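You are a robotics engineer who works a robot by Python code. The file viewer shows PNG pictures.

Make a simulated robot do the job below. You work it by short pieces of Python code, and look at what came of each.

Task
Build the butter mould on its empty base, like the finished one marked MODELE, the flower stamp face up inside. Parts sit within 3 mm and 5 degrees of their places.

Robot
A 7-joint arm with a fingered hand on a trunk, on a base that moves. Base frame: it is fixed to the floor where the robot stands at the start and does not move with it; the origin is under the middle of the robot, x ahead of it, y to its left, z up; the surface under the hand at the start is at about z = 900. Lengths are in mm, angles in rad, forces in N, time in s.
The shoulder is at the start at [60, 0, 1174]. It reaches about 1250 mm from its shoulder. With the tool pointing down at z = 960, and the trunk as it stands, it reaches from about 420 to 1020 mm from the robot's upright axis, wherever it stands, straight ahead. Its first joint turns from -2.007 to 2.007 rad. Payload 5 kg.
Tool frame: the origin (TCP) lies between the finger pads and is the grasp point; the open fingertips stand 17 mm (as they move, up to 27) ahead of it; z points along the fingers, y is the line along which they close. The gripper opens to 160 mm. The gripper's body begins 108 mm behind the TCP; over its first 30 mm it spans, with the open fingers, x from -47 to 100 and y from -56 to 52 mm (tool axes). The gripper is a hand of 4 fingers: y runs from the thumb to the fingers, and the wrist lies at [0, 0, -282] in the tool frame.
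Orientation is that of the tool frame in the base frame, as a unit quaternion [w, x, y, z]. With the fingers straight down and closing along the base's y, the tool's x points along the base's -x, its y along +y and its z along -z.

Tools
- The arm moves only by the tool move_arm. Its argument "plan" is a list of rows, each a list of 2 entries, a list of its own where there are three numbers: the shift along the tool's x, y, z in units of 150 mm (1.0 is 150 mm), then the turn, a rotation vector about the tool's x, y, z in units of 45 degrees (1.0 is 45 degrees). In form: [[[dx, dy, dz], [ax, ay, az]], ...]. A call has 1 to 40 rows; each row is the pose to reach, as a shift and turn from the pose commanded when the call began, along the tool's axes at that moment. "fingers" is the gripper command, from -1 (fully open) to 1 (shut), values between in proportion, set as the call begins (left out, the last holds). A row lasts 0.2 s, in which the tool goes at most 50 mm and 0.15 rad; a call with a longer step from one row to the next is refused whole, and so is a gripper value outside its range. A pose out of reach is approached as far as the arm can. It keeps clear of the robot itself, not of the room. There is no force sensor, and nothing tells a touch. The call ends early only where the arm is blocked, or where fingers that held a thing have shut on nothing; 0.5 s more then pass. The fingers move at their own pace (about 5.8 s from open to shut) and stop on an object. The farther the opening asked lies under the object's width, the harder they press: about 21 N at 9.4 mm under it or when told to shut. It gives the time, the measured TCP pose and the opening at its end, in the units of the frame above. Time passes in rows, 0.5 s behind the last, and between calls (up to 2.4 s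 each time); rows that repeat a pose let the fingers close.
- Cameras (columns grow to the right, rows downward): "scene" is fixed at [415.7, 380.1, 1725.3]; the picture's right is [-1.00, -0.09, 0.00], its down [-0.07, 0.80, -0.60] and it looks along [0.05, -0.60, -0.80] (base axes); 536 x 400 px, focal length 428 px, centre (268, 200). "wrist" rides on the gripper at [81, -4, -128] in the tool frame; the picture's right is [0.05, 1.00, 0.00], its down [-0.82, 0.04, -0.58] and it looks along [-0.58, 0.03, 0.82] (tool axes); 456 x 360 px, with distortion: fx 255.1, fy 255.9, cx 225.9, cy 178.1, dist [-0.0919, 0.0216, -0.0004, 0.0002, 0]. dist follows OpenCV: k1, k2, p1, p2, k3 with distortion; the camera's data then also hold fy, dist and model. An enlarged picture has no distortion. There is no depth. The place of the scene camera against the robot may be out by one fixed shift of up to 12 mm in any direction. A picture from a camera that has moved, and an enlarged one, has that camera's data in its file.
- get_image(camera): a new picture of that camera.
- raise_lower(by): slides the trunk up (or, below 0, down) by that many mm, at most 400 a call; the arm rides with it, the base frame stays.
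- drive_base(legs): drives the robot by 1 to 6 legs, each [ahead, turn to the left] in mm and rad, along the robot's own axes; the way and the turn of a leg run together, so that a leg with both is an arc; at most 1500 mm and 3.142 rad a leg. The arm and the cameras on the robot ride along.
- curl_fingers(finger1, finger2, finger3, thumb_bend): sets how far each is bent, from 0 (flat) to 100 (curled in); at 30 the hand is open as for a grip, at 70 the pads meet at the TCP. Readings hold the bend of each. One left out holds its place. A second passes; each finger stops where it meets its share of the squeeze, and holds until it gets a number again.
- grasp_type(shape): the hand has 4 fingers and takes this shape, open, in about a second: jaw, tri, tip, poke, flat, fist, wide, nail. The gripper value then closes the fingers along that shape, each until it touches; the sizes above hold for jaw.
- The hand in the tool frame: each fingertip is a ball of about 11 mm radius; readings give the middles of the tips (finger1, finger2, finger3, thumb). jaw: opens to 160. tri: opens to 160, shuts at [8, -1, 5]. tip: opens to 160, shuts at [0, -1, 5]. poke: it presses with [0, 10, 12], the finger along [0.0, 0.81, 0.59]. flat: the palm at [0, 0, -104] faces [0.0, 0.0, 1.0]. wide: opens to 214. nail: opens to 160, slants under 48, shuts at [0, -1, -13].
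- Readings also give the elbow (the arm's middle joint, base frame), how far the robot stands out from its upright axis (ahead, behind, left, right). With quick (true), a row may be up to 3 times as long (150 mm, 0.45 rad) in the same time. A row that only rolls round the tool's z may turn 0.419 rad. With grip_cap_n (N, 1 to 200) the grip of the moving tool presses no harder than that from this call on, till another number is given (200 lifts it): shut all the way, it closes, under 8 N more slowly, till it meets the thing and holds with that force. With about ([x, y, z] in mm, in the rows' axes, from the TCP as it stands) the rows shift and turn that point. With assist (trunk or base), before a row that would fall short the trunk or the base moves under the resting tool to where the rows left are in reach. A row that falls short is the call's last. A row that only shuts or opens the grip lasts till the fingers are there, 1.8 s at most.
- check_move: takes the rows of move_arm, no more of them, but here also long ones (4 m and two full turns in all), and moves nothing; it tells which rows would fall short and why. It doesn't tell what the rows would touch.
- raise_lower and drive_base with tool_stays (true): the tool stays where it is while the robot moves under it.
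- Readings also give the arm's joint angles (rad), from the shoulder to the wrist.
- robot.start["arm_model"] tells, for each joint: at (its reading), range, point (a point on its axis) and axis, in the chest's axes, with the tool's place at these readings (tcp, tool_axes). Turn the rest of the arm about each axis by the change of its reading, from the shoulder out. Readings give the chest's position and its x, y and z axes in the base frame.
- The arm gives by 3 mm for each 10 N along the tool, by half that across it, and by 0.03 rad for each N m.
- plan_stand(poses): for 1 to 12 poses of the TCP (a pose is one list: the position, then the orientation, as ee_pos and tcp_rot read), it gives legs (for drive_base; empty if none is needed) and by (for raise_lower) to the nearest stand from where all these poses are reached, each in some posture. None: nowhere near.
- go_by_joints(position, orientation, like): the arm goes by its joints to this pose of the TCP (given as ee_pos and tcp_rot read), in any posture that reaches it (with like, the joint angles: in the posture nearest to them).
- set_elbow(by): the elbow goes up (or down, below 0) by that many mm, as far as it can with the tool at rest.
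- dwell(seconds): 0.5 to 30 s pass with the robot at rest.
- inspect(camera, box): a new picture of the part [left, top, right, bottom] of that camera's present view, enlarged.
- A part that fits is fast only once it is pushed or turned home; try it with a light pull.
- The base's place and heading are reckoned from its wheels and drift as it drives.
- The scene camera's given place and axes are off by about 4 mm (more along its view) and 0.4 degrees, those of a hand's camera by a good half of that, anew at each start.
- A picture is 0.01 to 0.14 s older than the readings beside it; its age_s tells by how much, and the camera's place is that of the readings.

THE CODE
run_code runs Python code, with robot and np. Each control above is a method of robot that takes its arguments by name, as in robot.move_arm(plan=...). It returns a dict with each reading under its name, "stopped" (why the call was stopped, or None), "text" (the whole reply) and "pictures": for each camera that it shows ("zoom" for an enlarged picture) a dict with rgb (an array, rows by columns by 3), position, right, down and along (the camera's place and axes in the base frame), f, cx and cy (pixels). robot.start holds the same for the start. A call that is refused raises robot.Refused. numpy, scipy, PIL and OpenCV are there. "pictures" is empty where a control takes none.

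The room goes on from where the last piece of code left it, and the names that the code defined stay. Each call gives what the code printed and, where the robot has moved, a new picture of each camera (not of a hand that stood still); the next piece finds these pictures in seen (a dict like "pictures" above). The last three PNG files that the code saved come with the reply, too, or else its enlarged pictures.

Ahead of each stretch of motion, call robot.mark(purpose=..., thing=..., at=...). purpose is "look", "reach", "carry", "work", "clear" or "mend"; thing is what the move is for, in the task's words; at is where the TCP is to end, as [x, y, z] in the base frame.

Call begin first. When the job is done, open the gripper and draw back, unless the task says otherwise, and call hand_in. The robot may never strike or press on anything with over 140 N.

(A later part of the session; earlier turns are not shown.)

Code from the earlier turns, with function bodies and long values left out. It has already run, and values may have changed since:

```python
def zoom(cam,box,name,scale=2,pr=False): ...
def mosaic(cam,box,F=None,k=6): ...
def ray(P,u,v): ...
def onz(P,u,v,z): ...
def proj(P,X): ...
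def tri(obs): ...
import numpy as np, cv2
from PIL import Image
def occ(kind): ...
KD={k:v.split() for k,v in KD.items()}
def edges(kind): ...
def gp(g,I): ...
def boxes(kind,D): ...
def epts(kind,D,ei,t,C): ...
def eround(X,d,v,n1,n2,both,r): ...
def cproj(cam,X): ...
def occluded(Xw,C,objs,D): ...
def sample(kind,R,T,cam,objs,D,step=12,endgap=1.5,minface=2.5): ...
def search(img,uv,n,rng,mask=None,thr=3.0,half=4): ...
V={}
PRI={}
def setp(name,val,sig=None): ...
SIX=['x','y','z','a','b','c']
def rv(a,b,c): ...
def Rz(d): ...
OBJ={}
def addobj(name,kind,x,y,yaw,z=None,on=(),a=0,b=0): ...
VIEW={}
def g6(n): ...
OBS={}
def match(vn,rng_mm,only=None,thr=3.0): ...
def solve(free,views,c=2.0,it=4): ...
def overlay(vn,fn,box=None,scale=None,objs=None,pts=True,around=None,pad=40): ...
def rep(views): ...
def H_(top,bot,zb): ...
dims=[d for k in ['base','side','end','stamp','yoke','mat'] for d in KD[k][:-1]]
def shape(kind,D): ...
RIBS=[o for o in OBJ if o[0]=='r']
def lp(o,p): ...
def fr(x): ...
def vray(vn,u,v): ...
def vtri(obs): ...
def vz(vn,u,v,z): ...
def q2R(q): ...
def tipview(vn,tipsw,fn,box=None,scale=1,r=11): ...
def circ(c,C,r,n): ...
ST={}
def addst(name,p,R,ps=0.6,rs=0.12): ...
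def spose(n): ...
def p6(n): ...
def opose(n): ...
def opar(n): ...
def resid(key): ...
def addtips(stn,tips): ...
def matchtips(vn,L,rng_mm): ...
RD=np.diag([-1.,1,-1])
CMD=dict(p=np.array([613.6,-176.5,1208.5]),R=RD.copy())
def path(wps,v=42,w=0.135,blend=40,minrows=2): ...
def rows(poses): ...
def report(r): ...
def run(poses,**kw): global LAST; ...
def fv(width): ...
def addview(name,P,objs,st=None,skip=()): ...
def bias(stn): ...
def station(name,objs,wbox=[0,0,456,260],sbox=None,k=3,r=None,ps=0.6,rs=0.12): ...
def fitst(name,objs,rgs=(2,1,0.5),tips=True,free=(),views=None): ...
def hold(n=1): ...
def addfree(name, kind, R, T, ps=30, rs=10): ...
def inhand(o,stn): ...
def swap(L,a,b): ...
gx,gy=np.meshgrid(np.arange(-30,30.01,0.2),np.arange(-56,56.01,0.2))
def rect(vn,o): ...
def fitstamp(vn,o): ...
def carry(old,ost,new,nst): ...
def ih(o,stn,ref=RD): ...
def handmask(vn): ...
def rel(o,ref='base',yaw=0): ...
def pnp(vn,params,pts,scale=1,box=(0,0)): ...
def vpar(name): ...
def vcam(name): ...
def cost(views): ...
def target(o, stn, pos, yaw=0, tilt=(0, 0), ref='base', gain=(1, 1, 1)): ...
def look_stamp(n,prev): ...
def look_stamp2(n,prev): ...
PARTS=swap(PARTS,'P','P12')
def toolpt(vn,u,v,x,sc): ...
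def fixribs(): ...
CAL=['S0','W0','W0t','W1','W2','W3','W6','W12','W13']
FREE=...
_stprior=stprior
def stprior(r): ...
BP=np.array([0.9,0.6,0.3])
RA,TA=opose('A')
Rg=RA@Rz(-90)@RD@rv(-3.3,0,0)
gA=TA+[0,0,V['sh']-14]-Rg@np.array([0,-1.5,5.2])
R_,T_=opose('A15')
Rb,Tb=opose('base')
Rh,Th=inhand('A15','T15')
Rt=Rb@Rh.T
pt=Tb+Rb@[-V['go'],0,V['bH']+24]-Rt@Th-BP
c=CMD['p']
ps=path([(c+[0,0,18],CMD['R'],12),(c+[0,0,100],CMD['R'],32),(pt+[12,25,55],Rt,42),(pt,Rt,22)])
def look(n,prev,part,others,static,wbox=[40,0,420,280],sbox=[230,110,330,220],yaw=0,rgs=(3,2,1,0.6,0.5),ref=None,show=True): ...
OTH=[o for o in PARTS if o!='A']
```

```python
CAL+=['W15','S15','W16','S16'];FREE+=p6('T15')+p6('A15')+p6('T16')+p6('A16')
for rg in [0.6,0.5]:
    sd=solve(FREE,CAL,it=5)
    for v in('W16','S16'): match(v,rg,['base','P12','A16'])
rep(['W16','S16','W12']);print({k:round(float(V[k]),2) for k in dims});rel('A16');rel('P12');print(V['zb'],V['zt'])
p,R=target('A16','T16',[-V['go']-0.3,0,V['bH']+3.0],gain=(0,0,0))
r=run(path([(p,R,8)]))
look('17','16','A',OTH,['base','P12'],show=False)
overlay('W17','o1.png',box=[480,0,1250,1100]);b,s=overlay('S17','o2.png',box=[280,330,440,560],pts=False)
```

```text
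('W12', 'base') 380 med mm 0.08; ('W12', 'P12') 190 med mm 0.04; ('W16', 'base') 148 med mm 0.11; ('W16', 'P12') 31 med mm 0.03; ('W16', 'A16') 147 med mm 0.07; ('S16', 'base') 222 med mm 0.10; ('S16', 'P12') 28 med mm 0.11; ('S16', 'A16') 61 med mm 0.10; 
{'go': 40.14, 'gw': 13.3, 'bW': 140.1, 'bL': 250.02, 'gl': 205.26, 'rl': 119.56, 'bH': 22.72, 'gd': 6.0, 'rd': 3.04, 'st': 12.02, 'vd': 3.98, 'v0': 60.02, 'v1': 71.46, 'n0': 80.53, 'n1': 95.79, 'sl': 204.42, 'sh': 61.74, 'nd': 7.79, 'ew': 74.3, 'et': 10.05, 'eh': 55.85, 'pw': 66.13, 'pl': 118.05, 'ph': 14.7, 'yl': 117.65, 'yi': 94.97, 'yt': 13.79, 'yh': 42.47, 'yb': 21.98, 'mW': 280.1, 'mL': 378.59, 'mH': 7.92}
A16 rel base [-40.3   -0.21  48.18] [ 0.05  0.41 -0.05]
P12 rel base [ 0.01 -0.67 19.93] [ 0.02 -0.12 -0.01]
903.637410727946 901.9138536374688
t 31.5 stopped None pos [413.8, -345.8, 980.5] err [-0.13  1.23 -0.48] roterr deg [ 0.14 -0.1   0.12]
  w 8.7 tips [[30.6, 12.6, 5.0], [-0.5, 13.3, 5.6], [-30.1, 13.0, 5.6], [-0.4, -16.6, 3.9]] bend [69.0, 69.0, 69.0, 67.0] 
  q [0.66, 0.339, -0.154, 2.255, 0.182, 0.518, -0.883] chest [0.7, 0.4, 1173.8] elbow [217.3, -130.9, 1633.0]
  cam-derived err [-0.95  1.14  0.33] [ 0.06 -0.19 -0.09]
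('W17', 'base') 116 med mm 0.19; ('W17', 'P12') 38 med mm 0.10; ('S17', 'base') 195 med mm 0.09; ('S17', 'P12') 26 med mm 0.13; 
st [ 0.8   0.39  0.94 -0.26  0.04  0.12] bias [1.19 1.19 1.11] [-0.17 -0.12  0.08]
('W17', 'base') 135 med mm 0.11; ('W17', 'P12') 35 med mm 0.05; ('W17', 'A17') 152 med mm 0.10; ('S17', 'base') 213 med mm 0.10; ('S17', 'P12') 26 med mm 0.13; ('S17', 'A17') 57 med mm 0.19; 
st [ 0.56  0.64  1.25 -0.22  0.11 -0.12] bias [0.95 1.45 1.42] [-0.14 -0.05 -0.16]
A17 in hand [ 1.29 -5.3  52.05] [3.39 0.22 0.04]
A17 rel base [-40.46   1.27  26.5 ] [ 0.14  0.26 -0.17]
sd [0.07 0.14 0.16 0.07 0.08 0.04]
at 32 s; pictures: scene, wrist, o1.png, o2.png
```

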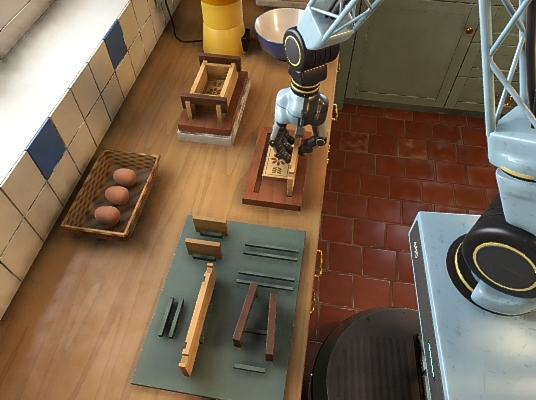

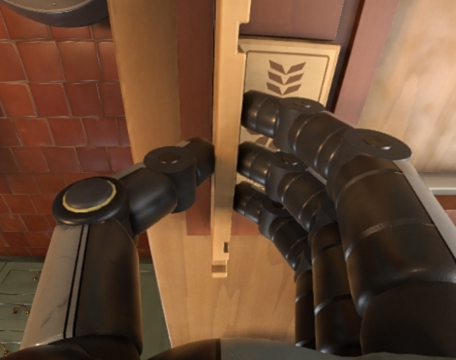

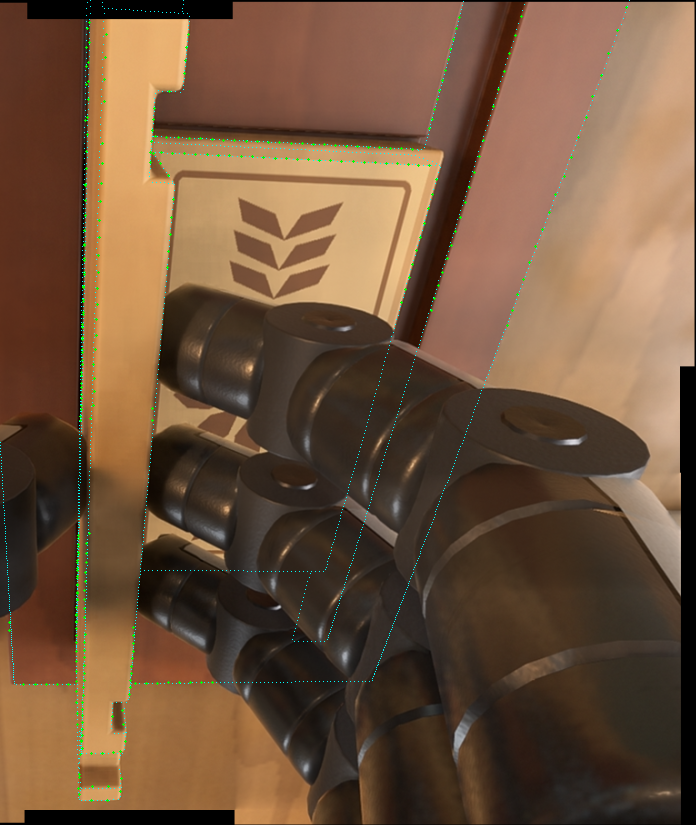

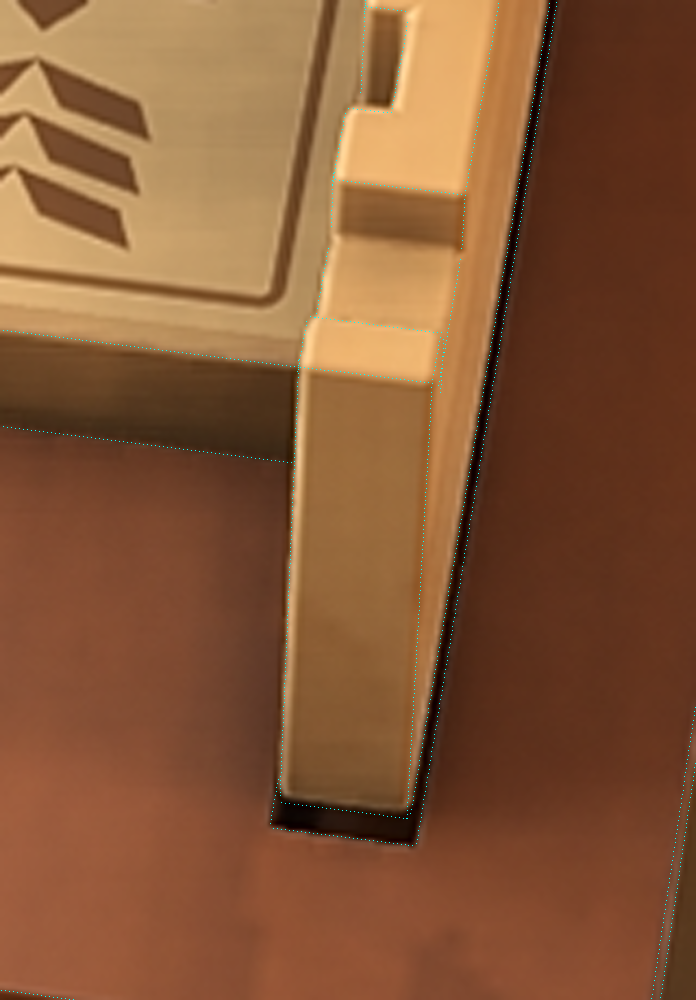

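```python
_opose2,_opar2,_resid2=opose,opar,resid
HELD={}
def opose(n):
    o=OBJ[n]
    if 'alias' in o: return opose(o['alias'])
    if 'held' in o:
        R,p=spose(o['st']);s=g6(o['held']);return R@rv(*s[3:])@HELD[o['held']],p+R@s[:3]
    return _opose2(n)
def opar(n):
    o=OBJ[n]
    if 'alias' in o: return opar(o['alias'])
    return p6(o['held'])+p6(o['st']) if 'held' in o else _opar2(n)
KD['decal']=['ph']
def resid(key):
    if OBJ[key[1]]['kind']!='decal': return _resid2(key)
    ob=OBS[key];R,T=opose(key[1]);return ((cproj(vcam(key[0]),np.c_[ob['xy'],np.full(len(ob['xy']),V['ph'])]@R.T+T)-ob['m'])*ob['n']).sum(1)
def newheld(h,Rh,Th):
    HELD[h]=Rh.copy()
    for k,v in zip('xyz',Th): setp(h+'.'+k,v,3)
    for k in 'abc': setp(h+'.'+k,0,3)
def addheld(name,kind,h,stn): OBJ[name]=dict(kind=kind,held=h,st=stn,on=())
TPL=rect('W1','P')
PAT=[(x,y) for x in (-12,0,12) for y in (-42,-34,-15,0,15,34,42)]+[(x,y) for x in(-25,25) for y in(-51,51)]
def matchdecal(vn,o):
    n=o+'d';OBJ[n]=dict(kind='decal',alias=o,on=());OBS.pop((vn,n),None)
    w=VIEW[vn];cam=vcam(vn);R,T=opose(o);im=rect(vn,o);objs=[(OBJ[k]['kind'],*opose(k)) for k in w['objs'] if k!=o];xy=[];m=[];Hh,Ww=w['P']['rgb'].shape[:2]
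    for x,y in PAT:
        h=26 if abs(x)<20 else 14;s=10
        X=np.array([[x+a*(h+3)/5,y+b*(h+3)/5,V['ph']] for a in(-1,0,1) for b in(-1,0,1)])@R.T+T;uv=cproj(cam,X).round().astype(int)
        if uv.min()<25 or uv[:,0].max()>Ww-5 or uv[:,1].max()>Hh-5 or occluded(X,cam[1],objs,V).any(): continue
        if w['mask'] is not None and w['mask'][uv[:,1],uv[:,0]].any(): continue
        i,j=int((y+56)*5),int((x+30)*5);c=cv2.matchTemplate(im[i-h-s:i+h+s+1,j-h-s:j+h+s+1],TPL[i-h:i+h+1,j-h:j+h+1],cv2.TM_CCOEFF_NORMED)
        a,b=np.unravel_index(c.argmax(),c.shape)
        if c.max()<0.88 or min(a,b)==0 or max(a,b)==2*s: continue
        sub=lambda l,z,r_:0.5*(l-r_)/(l-2*z+r_)
        dx=(b-s+sub(*c[a,b-1:b+2]))/5;dy=(a-s+sub(*c[a-1:a+2,b]))/5
        xy.append((x,y));m.append(cproj(cam,np.array([[x+dx,y+dy,V['ph']]])@R.T+T)[0])
    if xy:
        ppm=cam[2]/np.linalg.norm(T-cam[1]);N=len(xy)
        OBS[(vn,n)]=dict(xy=np.repeat(np.array(xy,float),2,0),m=np.repeat(m,2,0),n=np.tile(np.eye(2),(N,1)),wt=np.full(2*N,1.5),sig=np.hypot(0.4,0.1*ppm),ppm=ppm)
newheld('hA',*inhand('A16','T16'));addheld('A16','side','hA','T16');addheld('A17','side','hA','T17')
FREE=[k for k in FREE if not k.startswith('A16.')]+p6('hA')+p6('T17');CAL+=['W17','S17']
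for k in p6('T17'): V[k]=0
DEC=[('S0','P'),('W0','P'),('W1','P'),('W2','P'),('W3','P'),('W6','P6'),('W12','P12'),('W16','P12'),('S16','P12'),('W17','P12'),('S17','P12')]
for a in DEC: matchdecal(*a)
for k in [('W17','P12'),('W17','base')]: OBS.pop(k)
solve(p6('T17'),['W17'])
for rg in [1,0.6,0.5]:
    for v in('W16','S16','W17','S17'): match(v,rg,['base','P12','A16','A17'])
    for a in DEC: matchdecal(*a)
    sd=solve(FREE,CAL,it=4)
rep(['W16','S16','W17','S17']);print({k:round(float(V[k]),2) for k in dims});rel('A16');rel('A17');rel('P12');print(V['zb'],V['zt'],bias('T17'));ih('A17','T17',Rz(-90)@RD)
overlay('W17','o1.png',box=[480,0,1250,1100]);b,s=overlay('S17','o2.png',box=[280,330,440,560],pts=False)
```

```text
('W16', 'base') 135 med mm 0.15; ('W16', 'P12') 12 med mm 0.04; ('W16', 'A16') 141 med mm 0.05; ('S16', 'base') 224 med mm 0.11; ('S16', 'P12') 28 med mm 0.09; ('S16', 'A16') 63 med mm 0.09; ('W17', 'base') 126 med mm 0.27; ('W17', 'P12') 38 med mm 0.20; ('W17', 'A17') 153 med mm 0.05; ('S17', 'base') 208 med mm 0.12; ('S17', 'P12') 26 med mm 0.16; ('S17', 'A17') 50 med mm 0.26; ('W16', 'P12d') 14 med mm 0.06; ('S16', 'P12d') 26 med mm 0.06; ('S17', 'P12d') 20 med mm 0.06; 
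{'go': 40.21, 'gw': 13.36, 'bW': 140.38, 'bL': 250.56, 'gl': 205.71, 'rl': 119.4, 'bH': 22.77, 'gd': 6.0, 'rd': 3.08, 'st': 12.06, 'vd': 4.0, 'v0': 60.13, 'v1': 71.56, 'n0': 80.72, 'n1': 96.01, 'sl': 204.87, 'sh': 61.88, 'nd': 7.83, 'ew': 74.46, 'et': 10.08, 'eh': 55.93, 'pw': 66.04, 'pl': 118.1, 'ph': 15.06, 'yl': 117.89, 'yi': 95.17, 'yt': 13.82, 'yh': 42.55, 'yb': 22.03, 'mW': 280.69, 'mL': 379.54, 'mH': 7.82}
A16 rel base [-40.32  -1.75  47.07] [-0.14  0.32 -0.1 ]
A17 rel base [-40.82   0.1   25.85] [-0.16  0.34  0.24]
P12 rel base [-0.14 -0.61 20.01] [ 0.12 -0.06  0.03]
903.3041291153444 901.2237653612505 (array([0.34, 0.67, 1.81]), array([ 0.1 , -0.2 ,  0.25]))
A17 in hand [ 0.48 -5.43 53.42] [ 3.6  -0.33  0.02]
at 32 s; pictures: o1.png, o2.png
```

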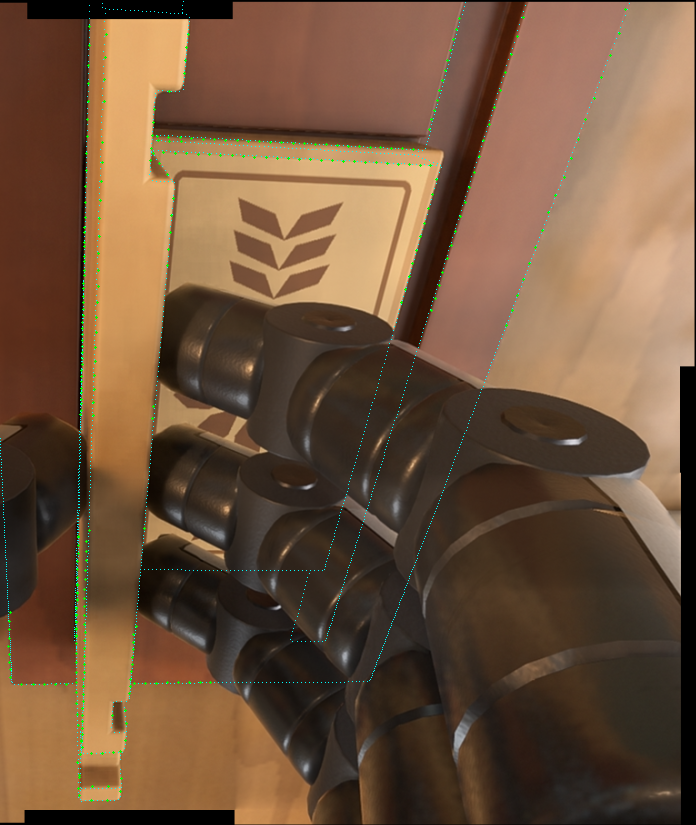

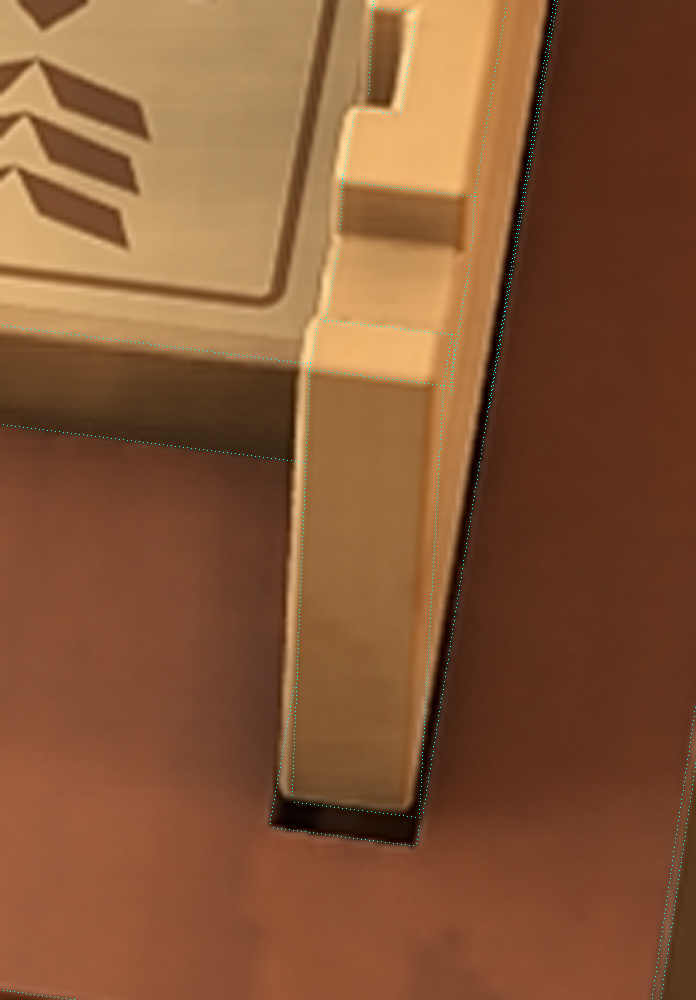

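```python
import inspect as _i
def matchdecal(vn,o,s=10):
    n=o+'d';OBJ[n]=dict(kind='decal',alias=o,on=());OBS.pop((vn,n),None)
    w=VIEW[vn];cam=vcam(vn);R,T=opose(o);im=np.pad(rect(vn,o),s,mode='edge');objs=[(OBJ[k]['kind'],*opose(k)) for k in w['objs'] if k!=o];xy=[];m=[];Hh,Ww=w['P']['rgb'].shape[:2];dd=[]
    for x,y in PAT:
        h=26 if abs(x)<20 else 14
        X=np.array([[x+a*(h+3)/5,y+b*(h+3)/5,V['ph']] for a in(-1,0,1) for b in(-1,0,1)])@R.T+T;uv=cproj(cam,X).round().astype(int)
        if uv.min()<25 or uv[:,0].max()>Ww-5 or uv[:,1].max()>Hh-5 or occluded(X,cam[1],objs,V).any(): continue
        if w['mask'] is not None and w['mask'][uv[:,1],uv[:,0]].any(): continue
        i,j=int((y+56)*5),int((x+30)*5);c=cv2.matchTemplate(im[i-h:i+h+2*s+1,j-h:j+h+2*s+1],TPL[i-h:i+h+1,j-h:j+h+1],cv2.TM_CCOEFF_NORMED)
        a,b=np.unravel_index(c.argmax(),c.shape)
        if c.max()<0.88 or min(a,b)==0 or max(a,b)==2*s: continue
        sub=lambda l,z,r_:0.5*(l-r_)/(l-2*z+r_)
        dx=(b-s+sub(*c[a,b-1:b+2]))/5;dy=(a-s+sub(*c[a-1:a+2,b]))/5;dd.append((dx,dy))
        xy.append((x,y));m.append(cproj(cam,np.array([[x+dx,y+dy,V['ph']]])@R.T+T)[0])
    if xy:
        dd=np.array(dd);k=np.linalg.norm(dd-np.median(dd,0),axis=1)<1.2
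        if not k.any(): return
        xy=np.array(xy,float)[k];m=np.array(m)[k];ppm=cam[2]/np.linalg.norm(T-cam[1]);N=len(xy)
        OBS[(vn,n)]=dict(xy=np.repeat(xy,2,0),m=np.repeat(m,2,0),n=np.tile(np.eye(2),(N,1)),wt=np.full(2*N,1.5),sig=np.hypot(0.4,0.1*ppm),ppm=ppm)
        return N,np.median(dd,0)
for v in('W16','S16','W17','S17'):
    for o in ['base','P12','A16','A17']:
        if not(v[0]=='W' and o[0]=='A'): OBS.pop((v,o),None)
for v in('W16','W17'):
    print(matchdecal(v,'P12',25));solve(p6('T'+v[1:]),[v],c=50)
for rg in [1.5,1,0.6,0.5,0.5]:
    TPL=rect('W1','P')
    for v in('W16','S16','W17','S17'): match(v,rg,['base','A16','A17']+(['P12'] if rg<1 else []))
    for a in DEC: matchdecal(*a)
    sd=solve(FREE,CAL,it=4)
rep(['W16','S16','W17','S17']);print({k:round(float(V[k]),2) for k in dims});rel('A16');rel('A17');rel('P12');print(V['zb'],V['zt'],bias('T17'));ih('A17','T17',Rz(-90)@RD);ih('A15','T15',Rz(-90)@RD)
overlay('W17','o1.png',box=[480,0,1250,1100]);b,s=overlay('S17','o2.png',box=[280,330,440,560],pts=False)
```

```text
(7, array([0.02, 0.04]))
(4, array([-0.31,  2.13]))
('W16', 'base') 148 med mm 0.10; ('W16', 'P12') 48 med mm 0.17; ('W16', 'A16') 143 med mm 0.06; ('S16', 'base') 225 med mm 0.11; ('S16', 'P12') 28 med mm 0.10; ('S16', 'A16') 63 med mm 0.09; ('W17', 'base') 155 med mm 0.11; ('W17', 'P12') 50 med mm 0.13; ('W17', 'A17') 153 med mm 0.07; ('S17', 'base') 215 med mm 0.11; ('S17', 'P12') 26 med mm 0.17; ('S17', 'A17') 57 med mm 0.11; ('W16', 'P12d') 14 med mm 0.05; ('S16', 'P12d') 26 med mm 0.03; ('W17', 'P12d') 8 med mm 0.06; ('S17', 'P12d') 20 med mm 0.02; 
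{'go': 40.15, 'gw': 13.33, 'bW': 140.14, 'bL': 250.2, 'gl': 205.41, 'rl': 119.74, 'bH': 22.7, 'gd': 6.0, 'rd': 3.02, 'st': 12.04, 'vd': 4.0, 'v0': 60.09, 'v1': 71.51, 'n0': 80.67, 'n1': 95.95, 'sl': 204.75, 'sh': 61.89, 'nd': 7.82, 'ew': 74.43, 'et': 10.06, 'eh': 55.93, 'pw': 65.94, 'pl': 118.12, 'ph': 15.12, 'yl': 117.84, 'yi': 95.12, 'yt': 13.81, 'yh': 42.52, 'yb': 22.01, 'mW': 280.52, 'mL': 379.38, 'mH': 7.82}
A16 rel base [-40.24  -2.12  46.47] [-0.15  0.35 -0.12]
A17 rel base [-39.96  -2.5   23.21] [-0.23  0.21 -0.13]
P12 rel base [-0.04 -0.8  19.68] [ 0.31 -0.14  0.12]
904.1235587357902 901.325487956107 (array([ 0.75, -1.09,  0.01]), array([ 0.04, -0.36, -0.09]))
A17 in hand [ 0.51 -5.43 53.43] [ 3.63 -0.34  0.06]
A15 in hand [ 0.77 -4.91 53.16] [ 3.04 -0.1   0.04]
at 32 s; pictures: o1.png, o2.png
```

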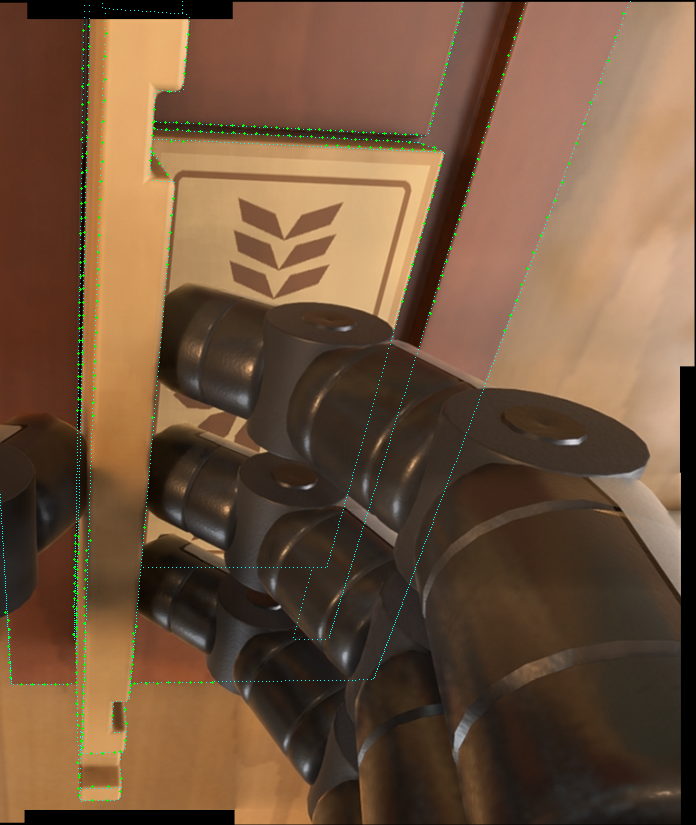

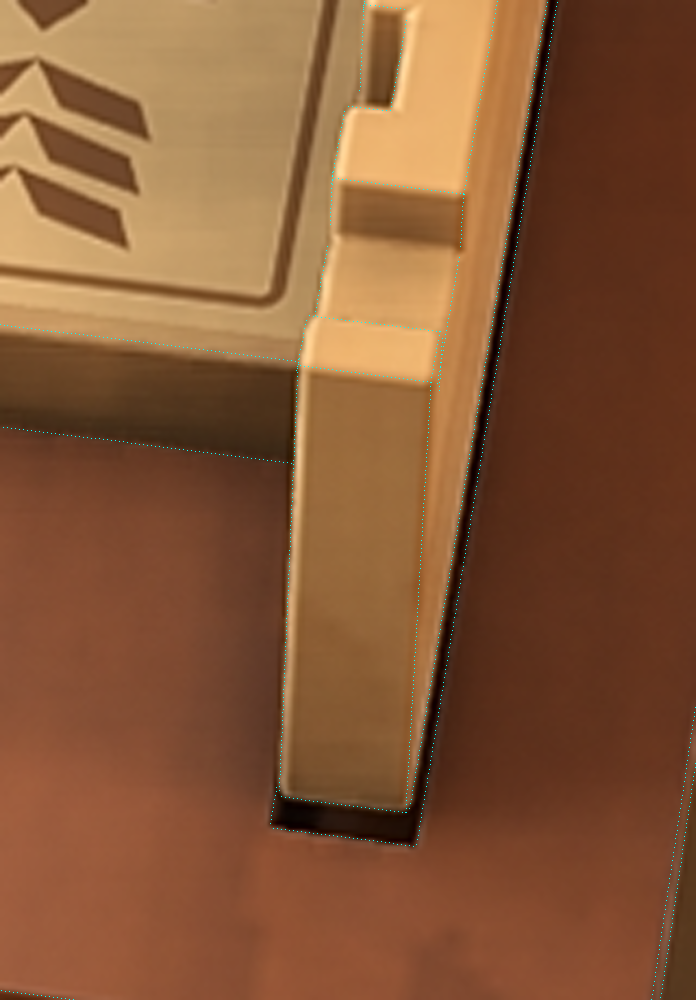

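```python
setp('dz',0.2,0.4);KD['decal']=['ph','dz']
def rect(vn,o):
    R,T=opose(o);uv=cproj(vcam(vn),np.stack([gx.ravel(),gy.ravel(),np.full(gx.size,V['ph']+V['dz'])],1)@R.T+T).astype(np.float32)
    g=cv2.remap(VIEW[vn]['P']['rgb'][...,1].astype(np.float32),uv[:,0].reshape(gx.shape),uv[:,1].reshape(gx.shape),cv2.INTER_CUBIC)
    return g/(cv2.GaussianBlur(cv2.dilate(g,np.ones((45,45))),(0,0),15)+1)
def resid(key):
    if OBJ[key[1]]['kind']!='decal': return _resid2(key)
    ob=OBS[key];R,T=opose(key[1]);return ((cproj(vcam(key[0]),np.c_[ob['xy'],np.full(len(ob['xy']),V['ph']+V['dz'])]@R.T+T)-ob['m'])*ob['n']).sum(1)
_md=matchdecal
def matchdecal(vn,o,s=10):
    d=V['dz'];V['ph']+=d;V['dz']=0
    try: return _md(vn,o,s)
    finally: V['ph']-=d;V['dz']=d
def mktpl():
    global TPL
    t=rect('W1','P');cc,M=cv2.findTransformECC(t,t[::-1,::-1].copy(),np.eye(2,3,dtype=np.float32),cv2.MOTION_TRANSLATION,(3,100,1e-6),None,5)
    sh_=M[:,2]/2;TPL=cv2.warpAffine(t,np.float32([[1,0,sh_[0]],[0,1,sh_[1]]]),t.shape[::-1],borderMode=cv2.BORDER_REPLICATE,flags=cv2.INTER_CUBIC);return cc,sh_/5
print(mktpl())
PRI['P12.a']=(0,0.02);PRI['P12.b']=(0,0.02)
for rg in [0.6,0.5,0.5]:
    mktpl()
    for v in('W16','S16','W17','S17'): match(v,rg,['base','A16','A17']+(['P12'] if v[0]=='S' else []))
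    for v in('W16','W17'): OBS.pop((v,'P12'),None)
    for v in('W15','S15'): match(v,rg,['A15'])
    for a in DEC: matchdecal(*a)
    sd=solve(FREE+['dz'],CAL,it=4)
rep(['W16','S16','W17','S17']);print({k:round(float(V[k]),2) for k in dims+['dz']});rel('A16');rel('A17');rel('P12');rel('A15','A');print(V['zb'],V['zt'],bias('T17'),mktpl());ih('A17','T17',Rz(-90)@RD);ih('A15','T15',Rz(-90)@RD)
def crop(vn,X,half=60,sc=4):
    u=cproj(vcam(vn),np.array([X]))[0].round().astype(int);overlay(vn,'tmp.jpg',box=[max(0,u[0]-half),max(0,u[1]-half),max(0,u[0]-half)+2*half,max(0,u[1]-half)+2*half],scale=sc,pts=False) if False else None
    overlay(vn,'/tmp/t.png',box=[max(0,u[0]-half),max(0,u[1]-half),max(0,u[0]-half)+2*half,max(0,u[1]-half)+2*half],scale=sc,pts=False);a=np.array(Image.open('/tmp/t.png'));o=np.zeros((2*half*sc,)*2+(3,),np.uint8);o[:a.shape[0],:a.shape[1]]=a;return o
Image.fromarray(np.vstack([np.hstack([crop('W'+n,lp('A'+n,[0,y,V['sh']]),90,3) for n in('15','17')]) for y in(66,-82)])).save('o1.png')
```

```text
(0.9880016673231052, array([-0.09, -0.12], dtype=float32))
('W16', 'base') 144 med mm 0.10; ('W16', 'A16') 142 med mm 0.06; ('S16', 'base') 223 med mm 0.11; ('S16', 'P12') 28 med mm 0.08; ('S16', 'A16') 63 med mm 0.10; ('W17', 'base') 155 med mm 0.12; ('W17', 'A17') 152 med mm 0.06; ('S17', 'base') 213 med mm 0.11; ('S17', 'P12') 26 med mm 0.09; ('S17', 'A17') 57 med mm 0.12; ('W16', 'P12d') 14 med mm 0.02; ('S16', 'P12d') 26 med mm 0.01; ('W17', 'P12d') 8 med mm 0.03; ('S17', 'P12d') 20 med mm 0.01; 
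{'go': 40.15, 'gw': 13.34, 'bW': 140.16, 'bL': 250.28, 'gl': 205.48, 'rl': 119.82, 'bH': 22.69, 'gd': 6.0, 'rd': 3.04, 'st': 12.03, 'vd': 4.0, 'v0': 60.06, 'v1': 71.47, 'n0': 80.63, 'n1': 95.91, 'sl': 204.66, 'sh': 61.85, 'nd': 7.82, 'ew': 74.39, 'et': 10.05, 'eh': 55.93, 'pw': 66.11, 'pl': 118.23, 'ph': 14.76, 'yl': 117.8, 'yi': 95.09, 'yt': 13.81, 'yh': 42.47, 'yb': 22.0, 'mW': 280.41, 'mL': 379.17, 'mH': 7.84, 'dz': 0.44}
A16 rel base [-40.26  -2.01  46.58] [-0.17  0.37 -0.14]
A17 rel base [-39.99  -2.4   23.3 ] [-0.25  0.24 -0.15]
P12 rel base [ 0.01 -0.69 19.77] [ 0.01 -0.01 -0.01]
A15 rel A [-0.55 -0.04  0.08] [-0.07 -0.3  -0.01]
904.0056823171246 901.5406334787035 (array([ 0.73, -1.12, -0.12]), array([ 0.01, -0.33, -0.1 ])) (0.9877779951541482, array([-0.  , -0.01], dtype=float32))
A17 in hand [ 0.57 -5.42 53.33] [ 3.64 -0.34  0.08]
A15 in hand [ 0.82 -4.91 53.06] [ 3.05 -0.1   0.05]
at 32 s; pictures: t.png, o1.png
```

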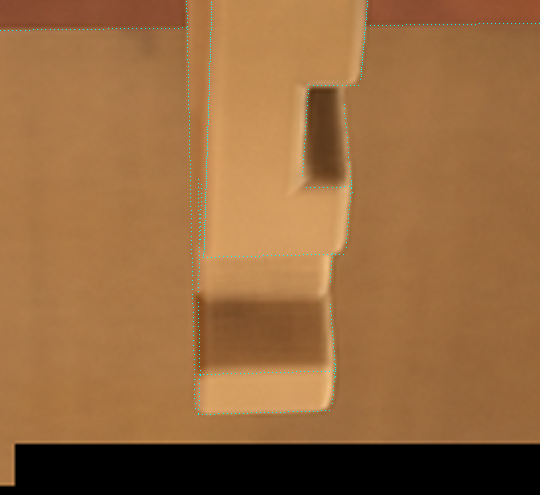

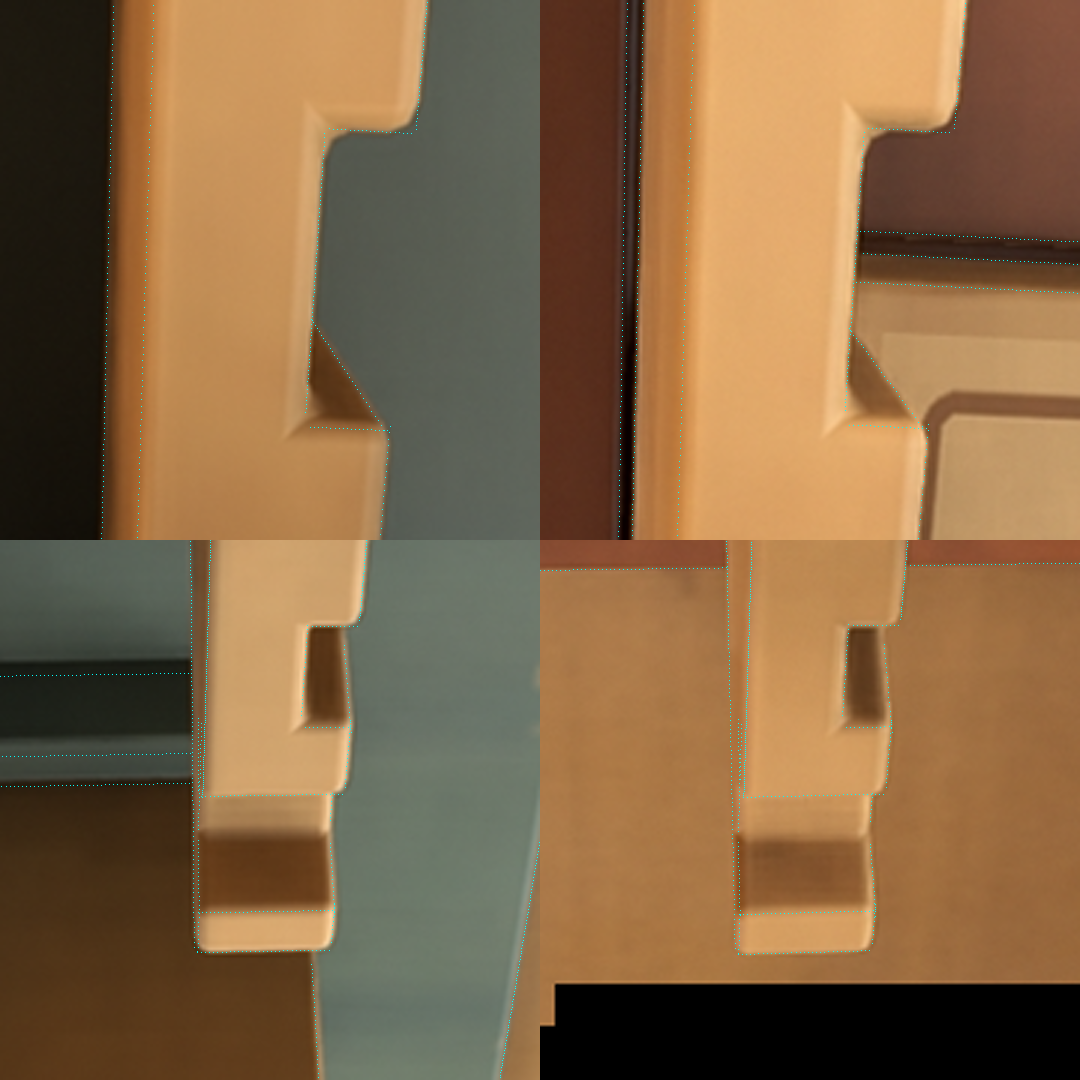

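```python
STAMP='P12'
def look(n,h,kind,others,static,wbox=[100,0,380,285],sbox=[232,110,322,220],yaw=0,rgs=(1.5,1,0.6,0.5),ref=Rz(-90)@RD,hs=(0.3,0.3),new=True,bp=None,show=True):
    part='H'+n
    if new:
        station(n,others+[part]+RIBS,wbox=wbox,sbox=sbox,ps=1.0);handmask('W'+n);handmask('S'+n)
    s=g6(h);newheld('h'+n,rv(*s[3:])@HELD[h],s[:3]);addheld(part,kind,'h'+n,'T'+n)
    for k in SIX: PRI['h%s.%s'%(n,k)]=(V['h%s.%s'%(n,k)],hs[0] if k in 'xyz' else hs[1])
    for k in [k for k in OBS if k[0] in('W'+n,'S'+n)]: OBS.pop(k)
    print('decal',matchdecal('W'+n,STAMP,20),'scene',matchdecal('S'+n,STAMP,20));solve(p6('T'+n),['W'+n],c=50)
    for rg in (1.5,1,0.6): match('W'+n,rg,static);matchdecal('W'+n,STAMP);solve(p6('T'+n),['W'+n])
    for rg in rgs:
        for v in('W'+n,'S'+n): match(v,rg,[part]);match(v,min(rg,0.6),static)
        sd=solve(p6('T'+n)+p6('h'+n),['W'+n,'S'+n])
    rep(['W'+n,'S'+n]);print('bias',*bias('T'+n));ih(part,'T'+n,ref);rel(part,yaw=yaw)
    if show: overlay('W'+n,'o1.png',scale=0.9);overlay('S'+n,'o2.png',around=[part],pts=False)
p,R=target('A17','T17',[-V['go'],-0.3,23.5],gain=(0,0,0.8))
r=run(path([(p,R)]))
look('18','hA','side',OTH,['base'])
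```

```text
t 32.4 stopped None pos [415.0, -344.0, 980.8] err [ 1.06  0.92 -0.38] roterr deg [ 0.06 -0.18 -0.  ]
  w 8.7 tips [[30.6, 12.6, 5.0], [-0.5, 13.3, 5.6], [-30.1, 13.0, 5.6], [-0.4, -16.6, 3.9]] bend [69.0, 69.0, 69.0, 67.0] 
  q [0.656, 0.333, -0.154, 2.258, 0.18, 0.518, -0.88] chest [0.7, 0.3, 1173.8] elbow [217.1, -125.2, 1633.0]
  cam-derived err [0.03 0.6  1.02] [ 0.01 -0.19 -0.26]
decal (4, array([-0.42,  1.34])) scene (10, array([ 0.02, -0.02]))
('S18', 'P12d') 20 med mm 0.02; ('W18', 'P12d') 8 med mm 0.06; ('W18', 'H18') 154 med mm 0.05; ('W18', 'base') 149 med mm 0.09; ('S18', 'H18') 58 med mm 0.14; ('S18', 'base') 211 med mm 0.11; 
bias [ 0.76 -0.51  0.87] [-0.01 -0.32 -0.27]
H18 in hand [ 0.64 -5.37 53.28] [ 3.57 -0.26  0.09]
H18 rel base [-40.13   0.37  24.54] [-0.2  0.2 -0.2]
at 32 s; pictures: scene, wrist, o1.png, o2.png
```

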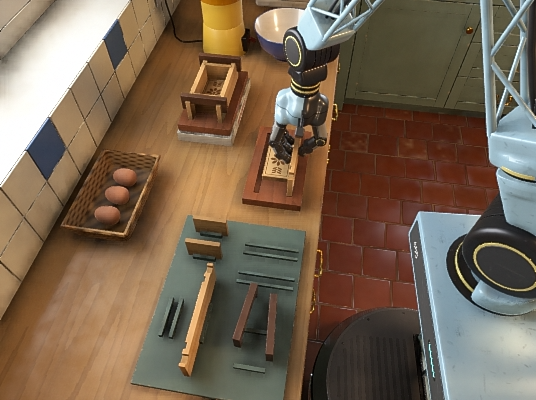

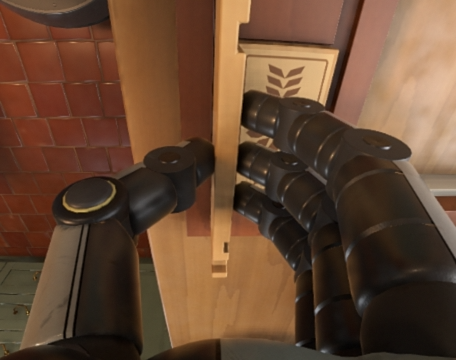

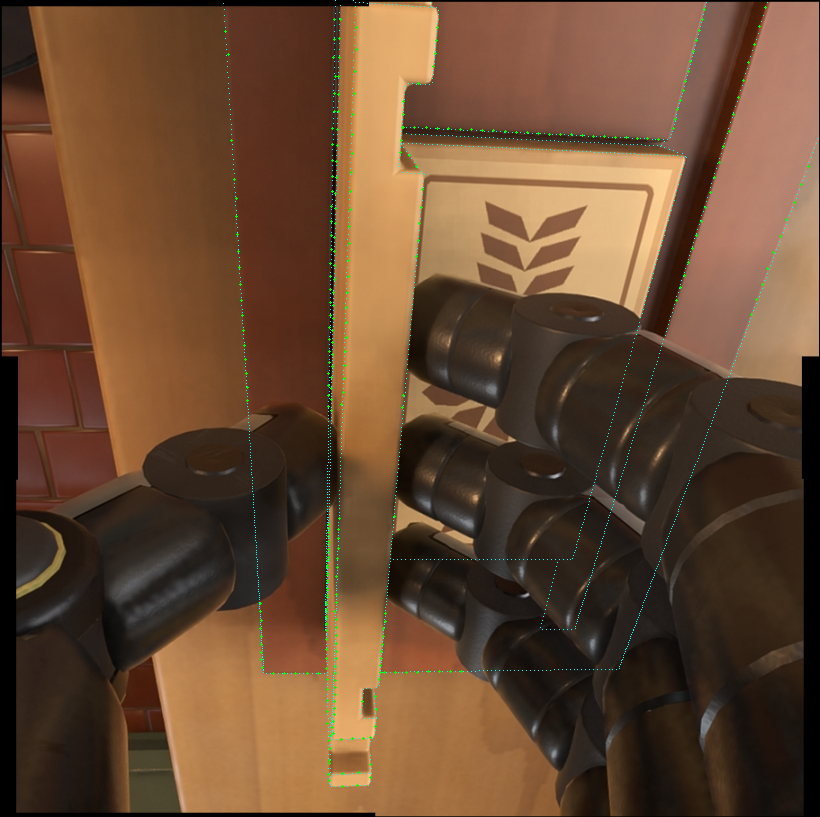

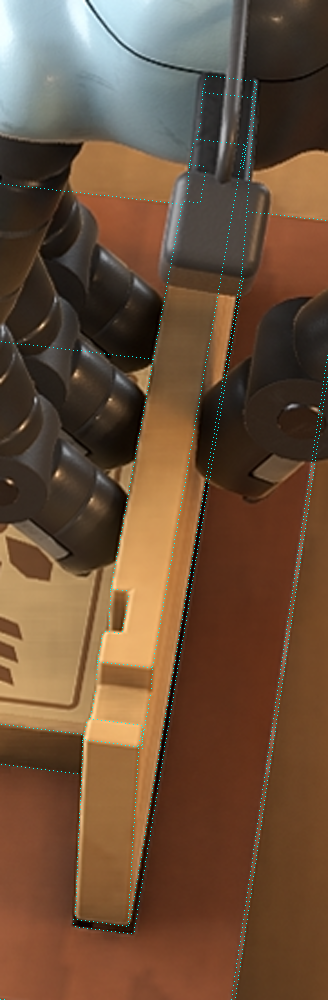

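```python
c=CMD['p'];R=Rz(0.15)@CMD['R']
r=run([(c+[0,0,-0.5],R),(c+[0,0,-2],R),(c+[0,0,-3.8],R)])
look('19','h18','side',OTH,['base'])
```

```text
t 33.4 stopped None pos [413.7, -343.9, 977.3] err [-0.24  1.02 -0.08] roterr deg [ 0.06 -0.18 -0.15]
  w 8.7 tips [[30.6, 12.6, 5.0], [-0.5, 13.3, 5.6], [-30.1, 13.0, 5.6], [-0.4, -16.6, 3.9]] bend [69.0, 69.0, 69.0, 67.0] 
  q [0.66, 0.342, -0.15, 2.258, 0.185, 0.511, -0.885] chest [0.7, 0.3, 1173.8] elbow [219.8, -132.5, 1629.0]
  cam-derived err [0.33 0.54 0.53] [ 0.1  -0.27 -0.27]
decal (4, array([-0.69,  1.78])) scene (9, array([ 0.03, -0.02]))
('S19', 'P12d') 18 med mm 0.02; ('W19', 'P12d') 8 med mm 0.06; ('W19', 'H19') 153 med mm 0.06; ('W19', 'base') 148 med mm 0.11; ('S19', 'H19') 56 med mm 0.11; ('S19', 'base') 207 med mm 0.10; 
bias [ 0.91 -0.94  0.82] [ 0.07 -0.32 -0.34]
H19 in hand [ 0.91 -5.3  53.22] [3.54 0.17 0.12]
H19 rel base [-39.88   0.29  20.76] [ 0.31  0.17 -0.15]
at 33 s; pictures: scene, wrist, o1.png, o2.png
```

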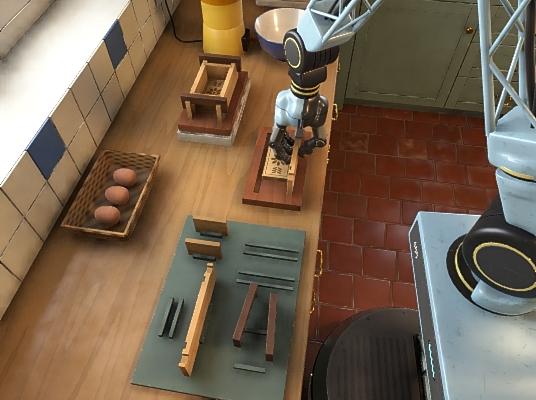

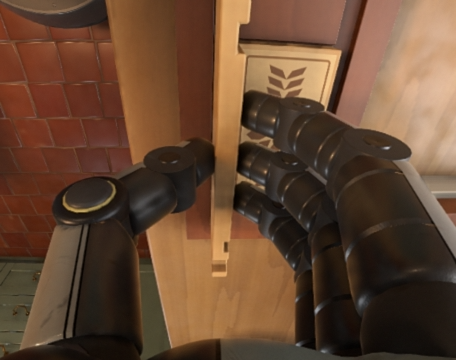

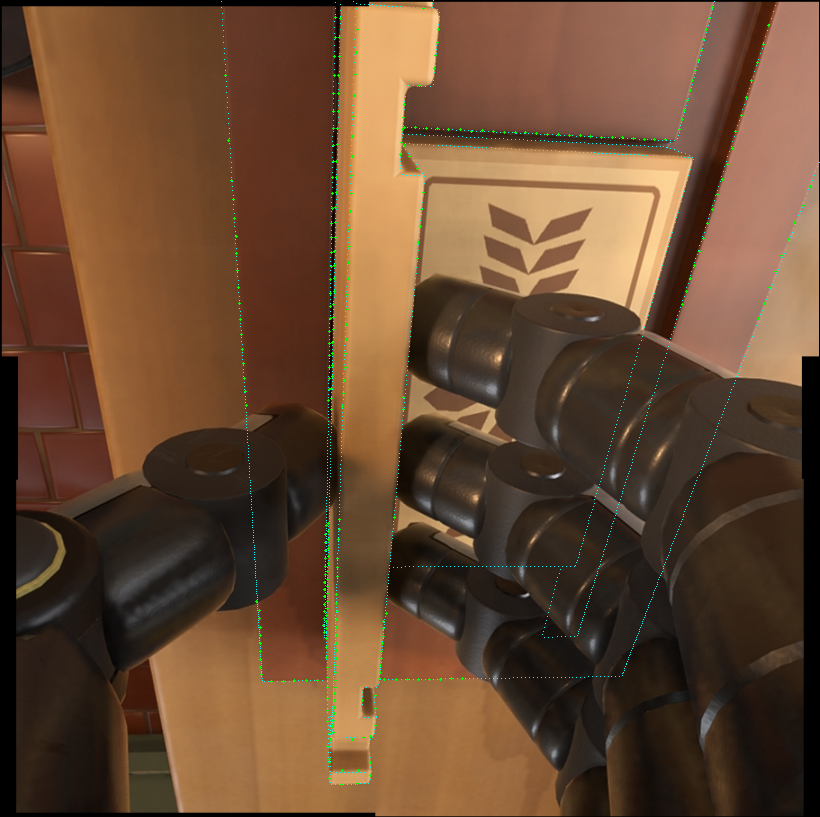

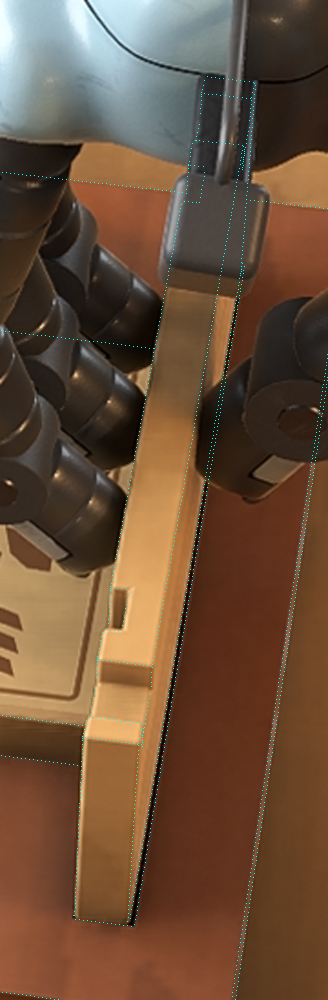

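```python
def raw(vn,X,half=30,sc=8,mark=()):
    cam=vcam(vn);u=cproj(cam,np.array([X]))[0].round().astype(int);img=np.pad(VIEW[vn]['P']['rgb'],((half,half),(half,half),(0,0)))
    im=cv2.resize(img[u[1]:u[1]+2*half,u[0]:u[0]+2*half],None,fx=sc,fy=sc,interpolation=cv2.INTER_CUBIC)
    for m in mark:
        q=(cproj(cam,np.array([m]))[0]-u+half+.5)*sc-.5;cv2.circle(im,(int(round(q[0])),int(round(q[1]))),2,(0,255,255),-1)
    return im
X=lp('base',[-V['go'],V['gl']/2,V['bH']]);mk=[lp('base',[-V['go']+s*V['gw']/2,V['gl']/2,V['bH']]) for s in(-1.4,-1,1,1.4)]
Image.fromarray(np.hstack([raw(v,X,28,9,mk) for v in('S0','S18','S19')])).save('o1.png')
look('19','h18','side',OTH,['base'],new=False,hs=(2,2),show=False)
look('18','hA','side',OTH,['base'],new=False,hs=(2,2),show=False)
```

```text
decal (4, array([ 0.06, -0.05])) scene (9, array([ 0.03, -0.02]))
('S19', 'P12d') 18 med mm 0.02; ('W19', 'P12d') 8 med mm 0.06; ('W19', 'H19') 154 med mm 0.05; ('W19', 'base') 146 med mm 0.10; ('S19', 'H19') 56 med mm 0.13; ('S19', 'base') 207 med mm 0.10; 
bias [ 0.88 -0.9   0.78] [ 0.04 -0.33 -0.37]
H19 in hand [ 1.04 -5.3  53.04] [3.51 0.27 0.13]
H19 rel base [-39.91   0.43  20.89] [ 0.39  0.12 -0.18]
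decal (4, array([ 0.05, -0.05])) scene (10, array([ 0.02, -0.02]))
('S18', 'P12d') 20 med mm 0.02; ('W18', 'P12d') 8 med mm 0.06; ('W18', 'H18') 154 med mm 0.06; ('W18', 'base') 149 med mm 0.09; ('S18', 'H18') 58 med mm 0.14; ('S18', 'base') 211 med mm 0.11; 
bias [ 0.75 -0.49  4.63] [-0.03 -0.32 -0.43]
H18 in hand [ 0.75 -5.36 53.15] [ 3.56 -0.2   0.09]
H18 rel base [-40.12   0.49  24.63] [-0.15  0.17 -0.21]
at 33 s; pictures: o1.png
```

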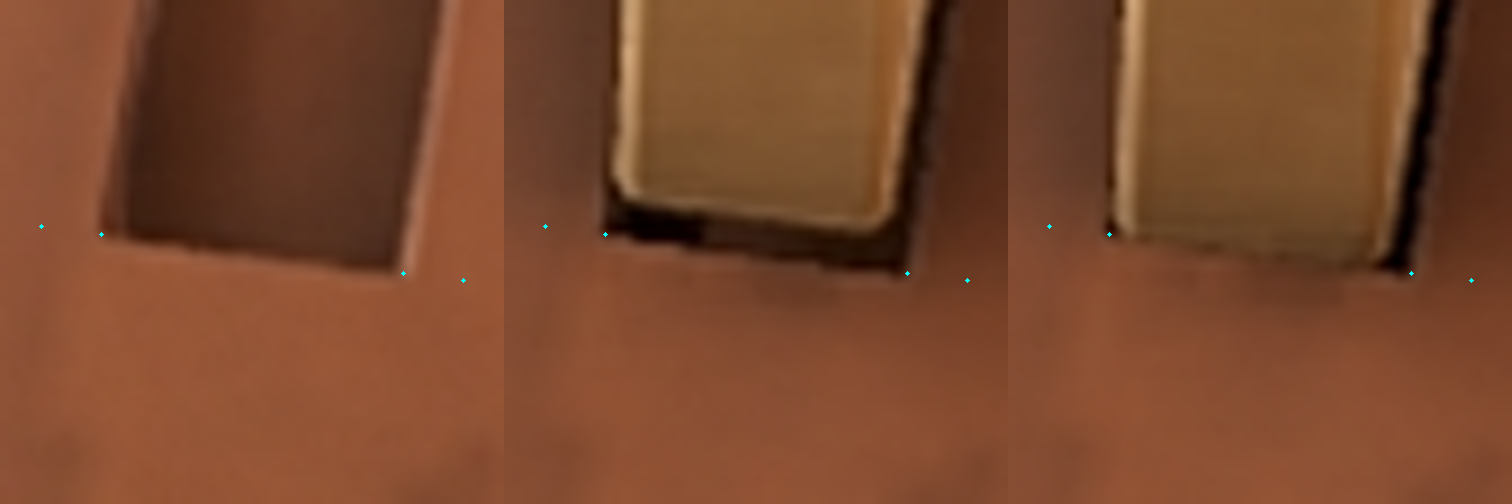

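```python
Rb,Tb=opose('base');c=CMD['p'];R=CMD['R']
r=run([(c+Rb@[-0.1,-0.7,0],R),(c+Rb@[-0.1,-0.7,-1.2],R),(c+Rb@[-0.1,-0.6,-3.0],R),(c+Rb@[-0.1,-0.5,-4.6],R)])
look('20','h19','side',OTH,['base'],hs=(1,1))
```

```text
t 34.6 stopped None pos [414.3, -344.7, 975.1] err [0.5  0.71 2.32] roterr deg [ 0.14 -0.26 -0.31]
  w 8.8 tips [[30.6, 12.6, 5.0], [-0.5, 13.3, 5.6], [-30.1, 13.0, 5.6], [0.3, -17.2, 2.7]] bend [69.0, 69.0, 69.0, 67.0] 
  q [0.665, 0.346, -0.148, 2.258, 0.188, 0.508, -0.888] chest [0.5, 0.4, 1173.9] elbow [220.6, -131.2, 1629.7]
  cam-derived err [ 0.66 -0.66  2.6 ] [ 0.2  -0.35 -0.39]
decal (4, array([-1.17,  2.12])) scene (9, array([ 0.03, -0.02]))
('S20', 'P12d') 18 med mm 0.02; ('W20', 'P12d') 8 med mm 0.08; ('W20', 'H20') 155 med mm 0.07; ('W20', 'base') 146 med mm 0.09; ('S20', 'H20') 54 med mm 0.13; ('S20', 'base') 205 med mm 0.08; 
bias [ 1.04 -1.28  3.24] [ 0.17 -0.42 -0.4 ]
H20 in hand [ 1.63 -5.25 52.88] [ 3.54  1.07 -0.  ]
H20 rel base [-39.7    0.28  18.92] [ 1.32  0.06 -0.05]
at 35 s; pictures: scene, wrist, o1.png, o2.png
```

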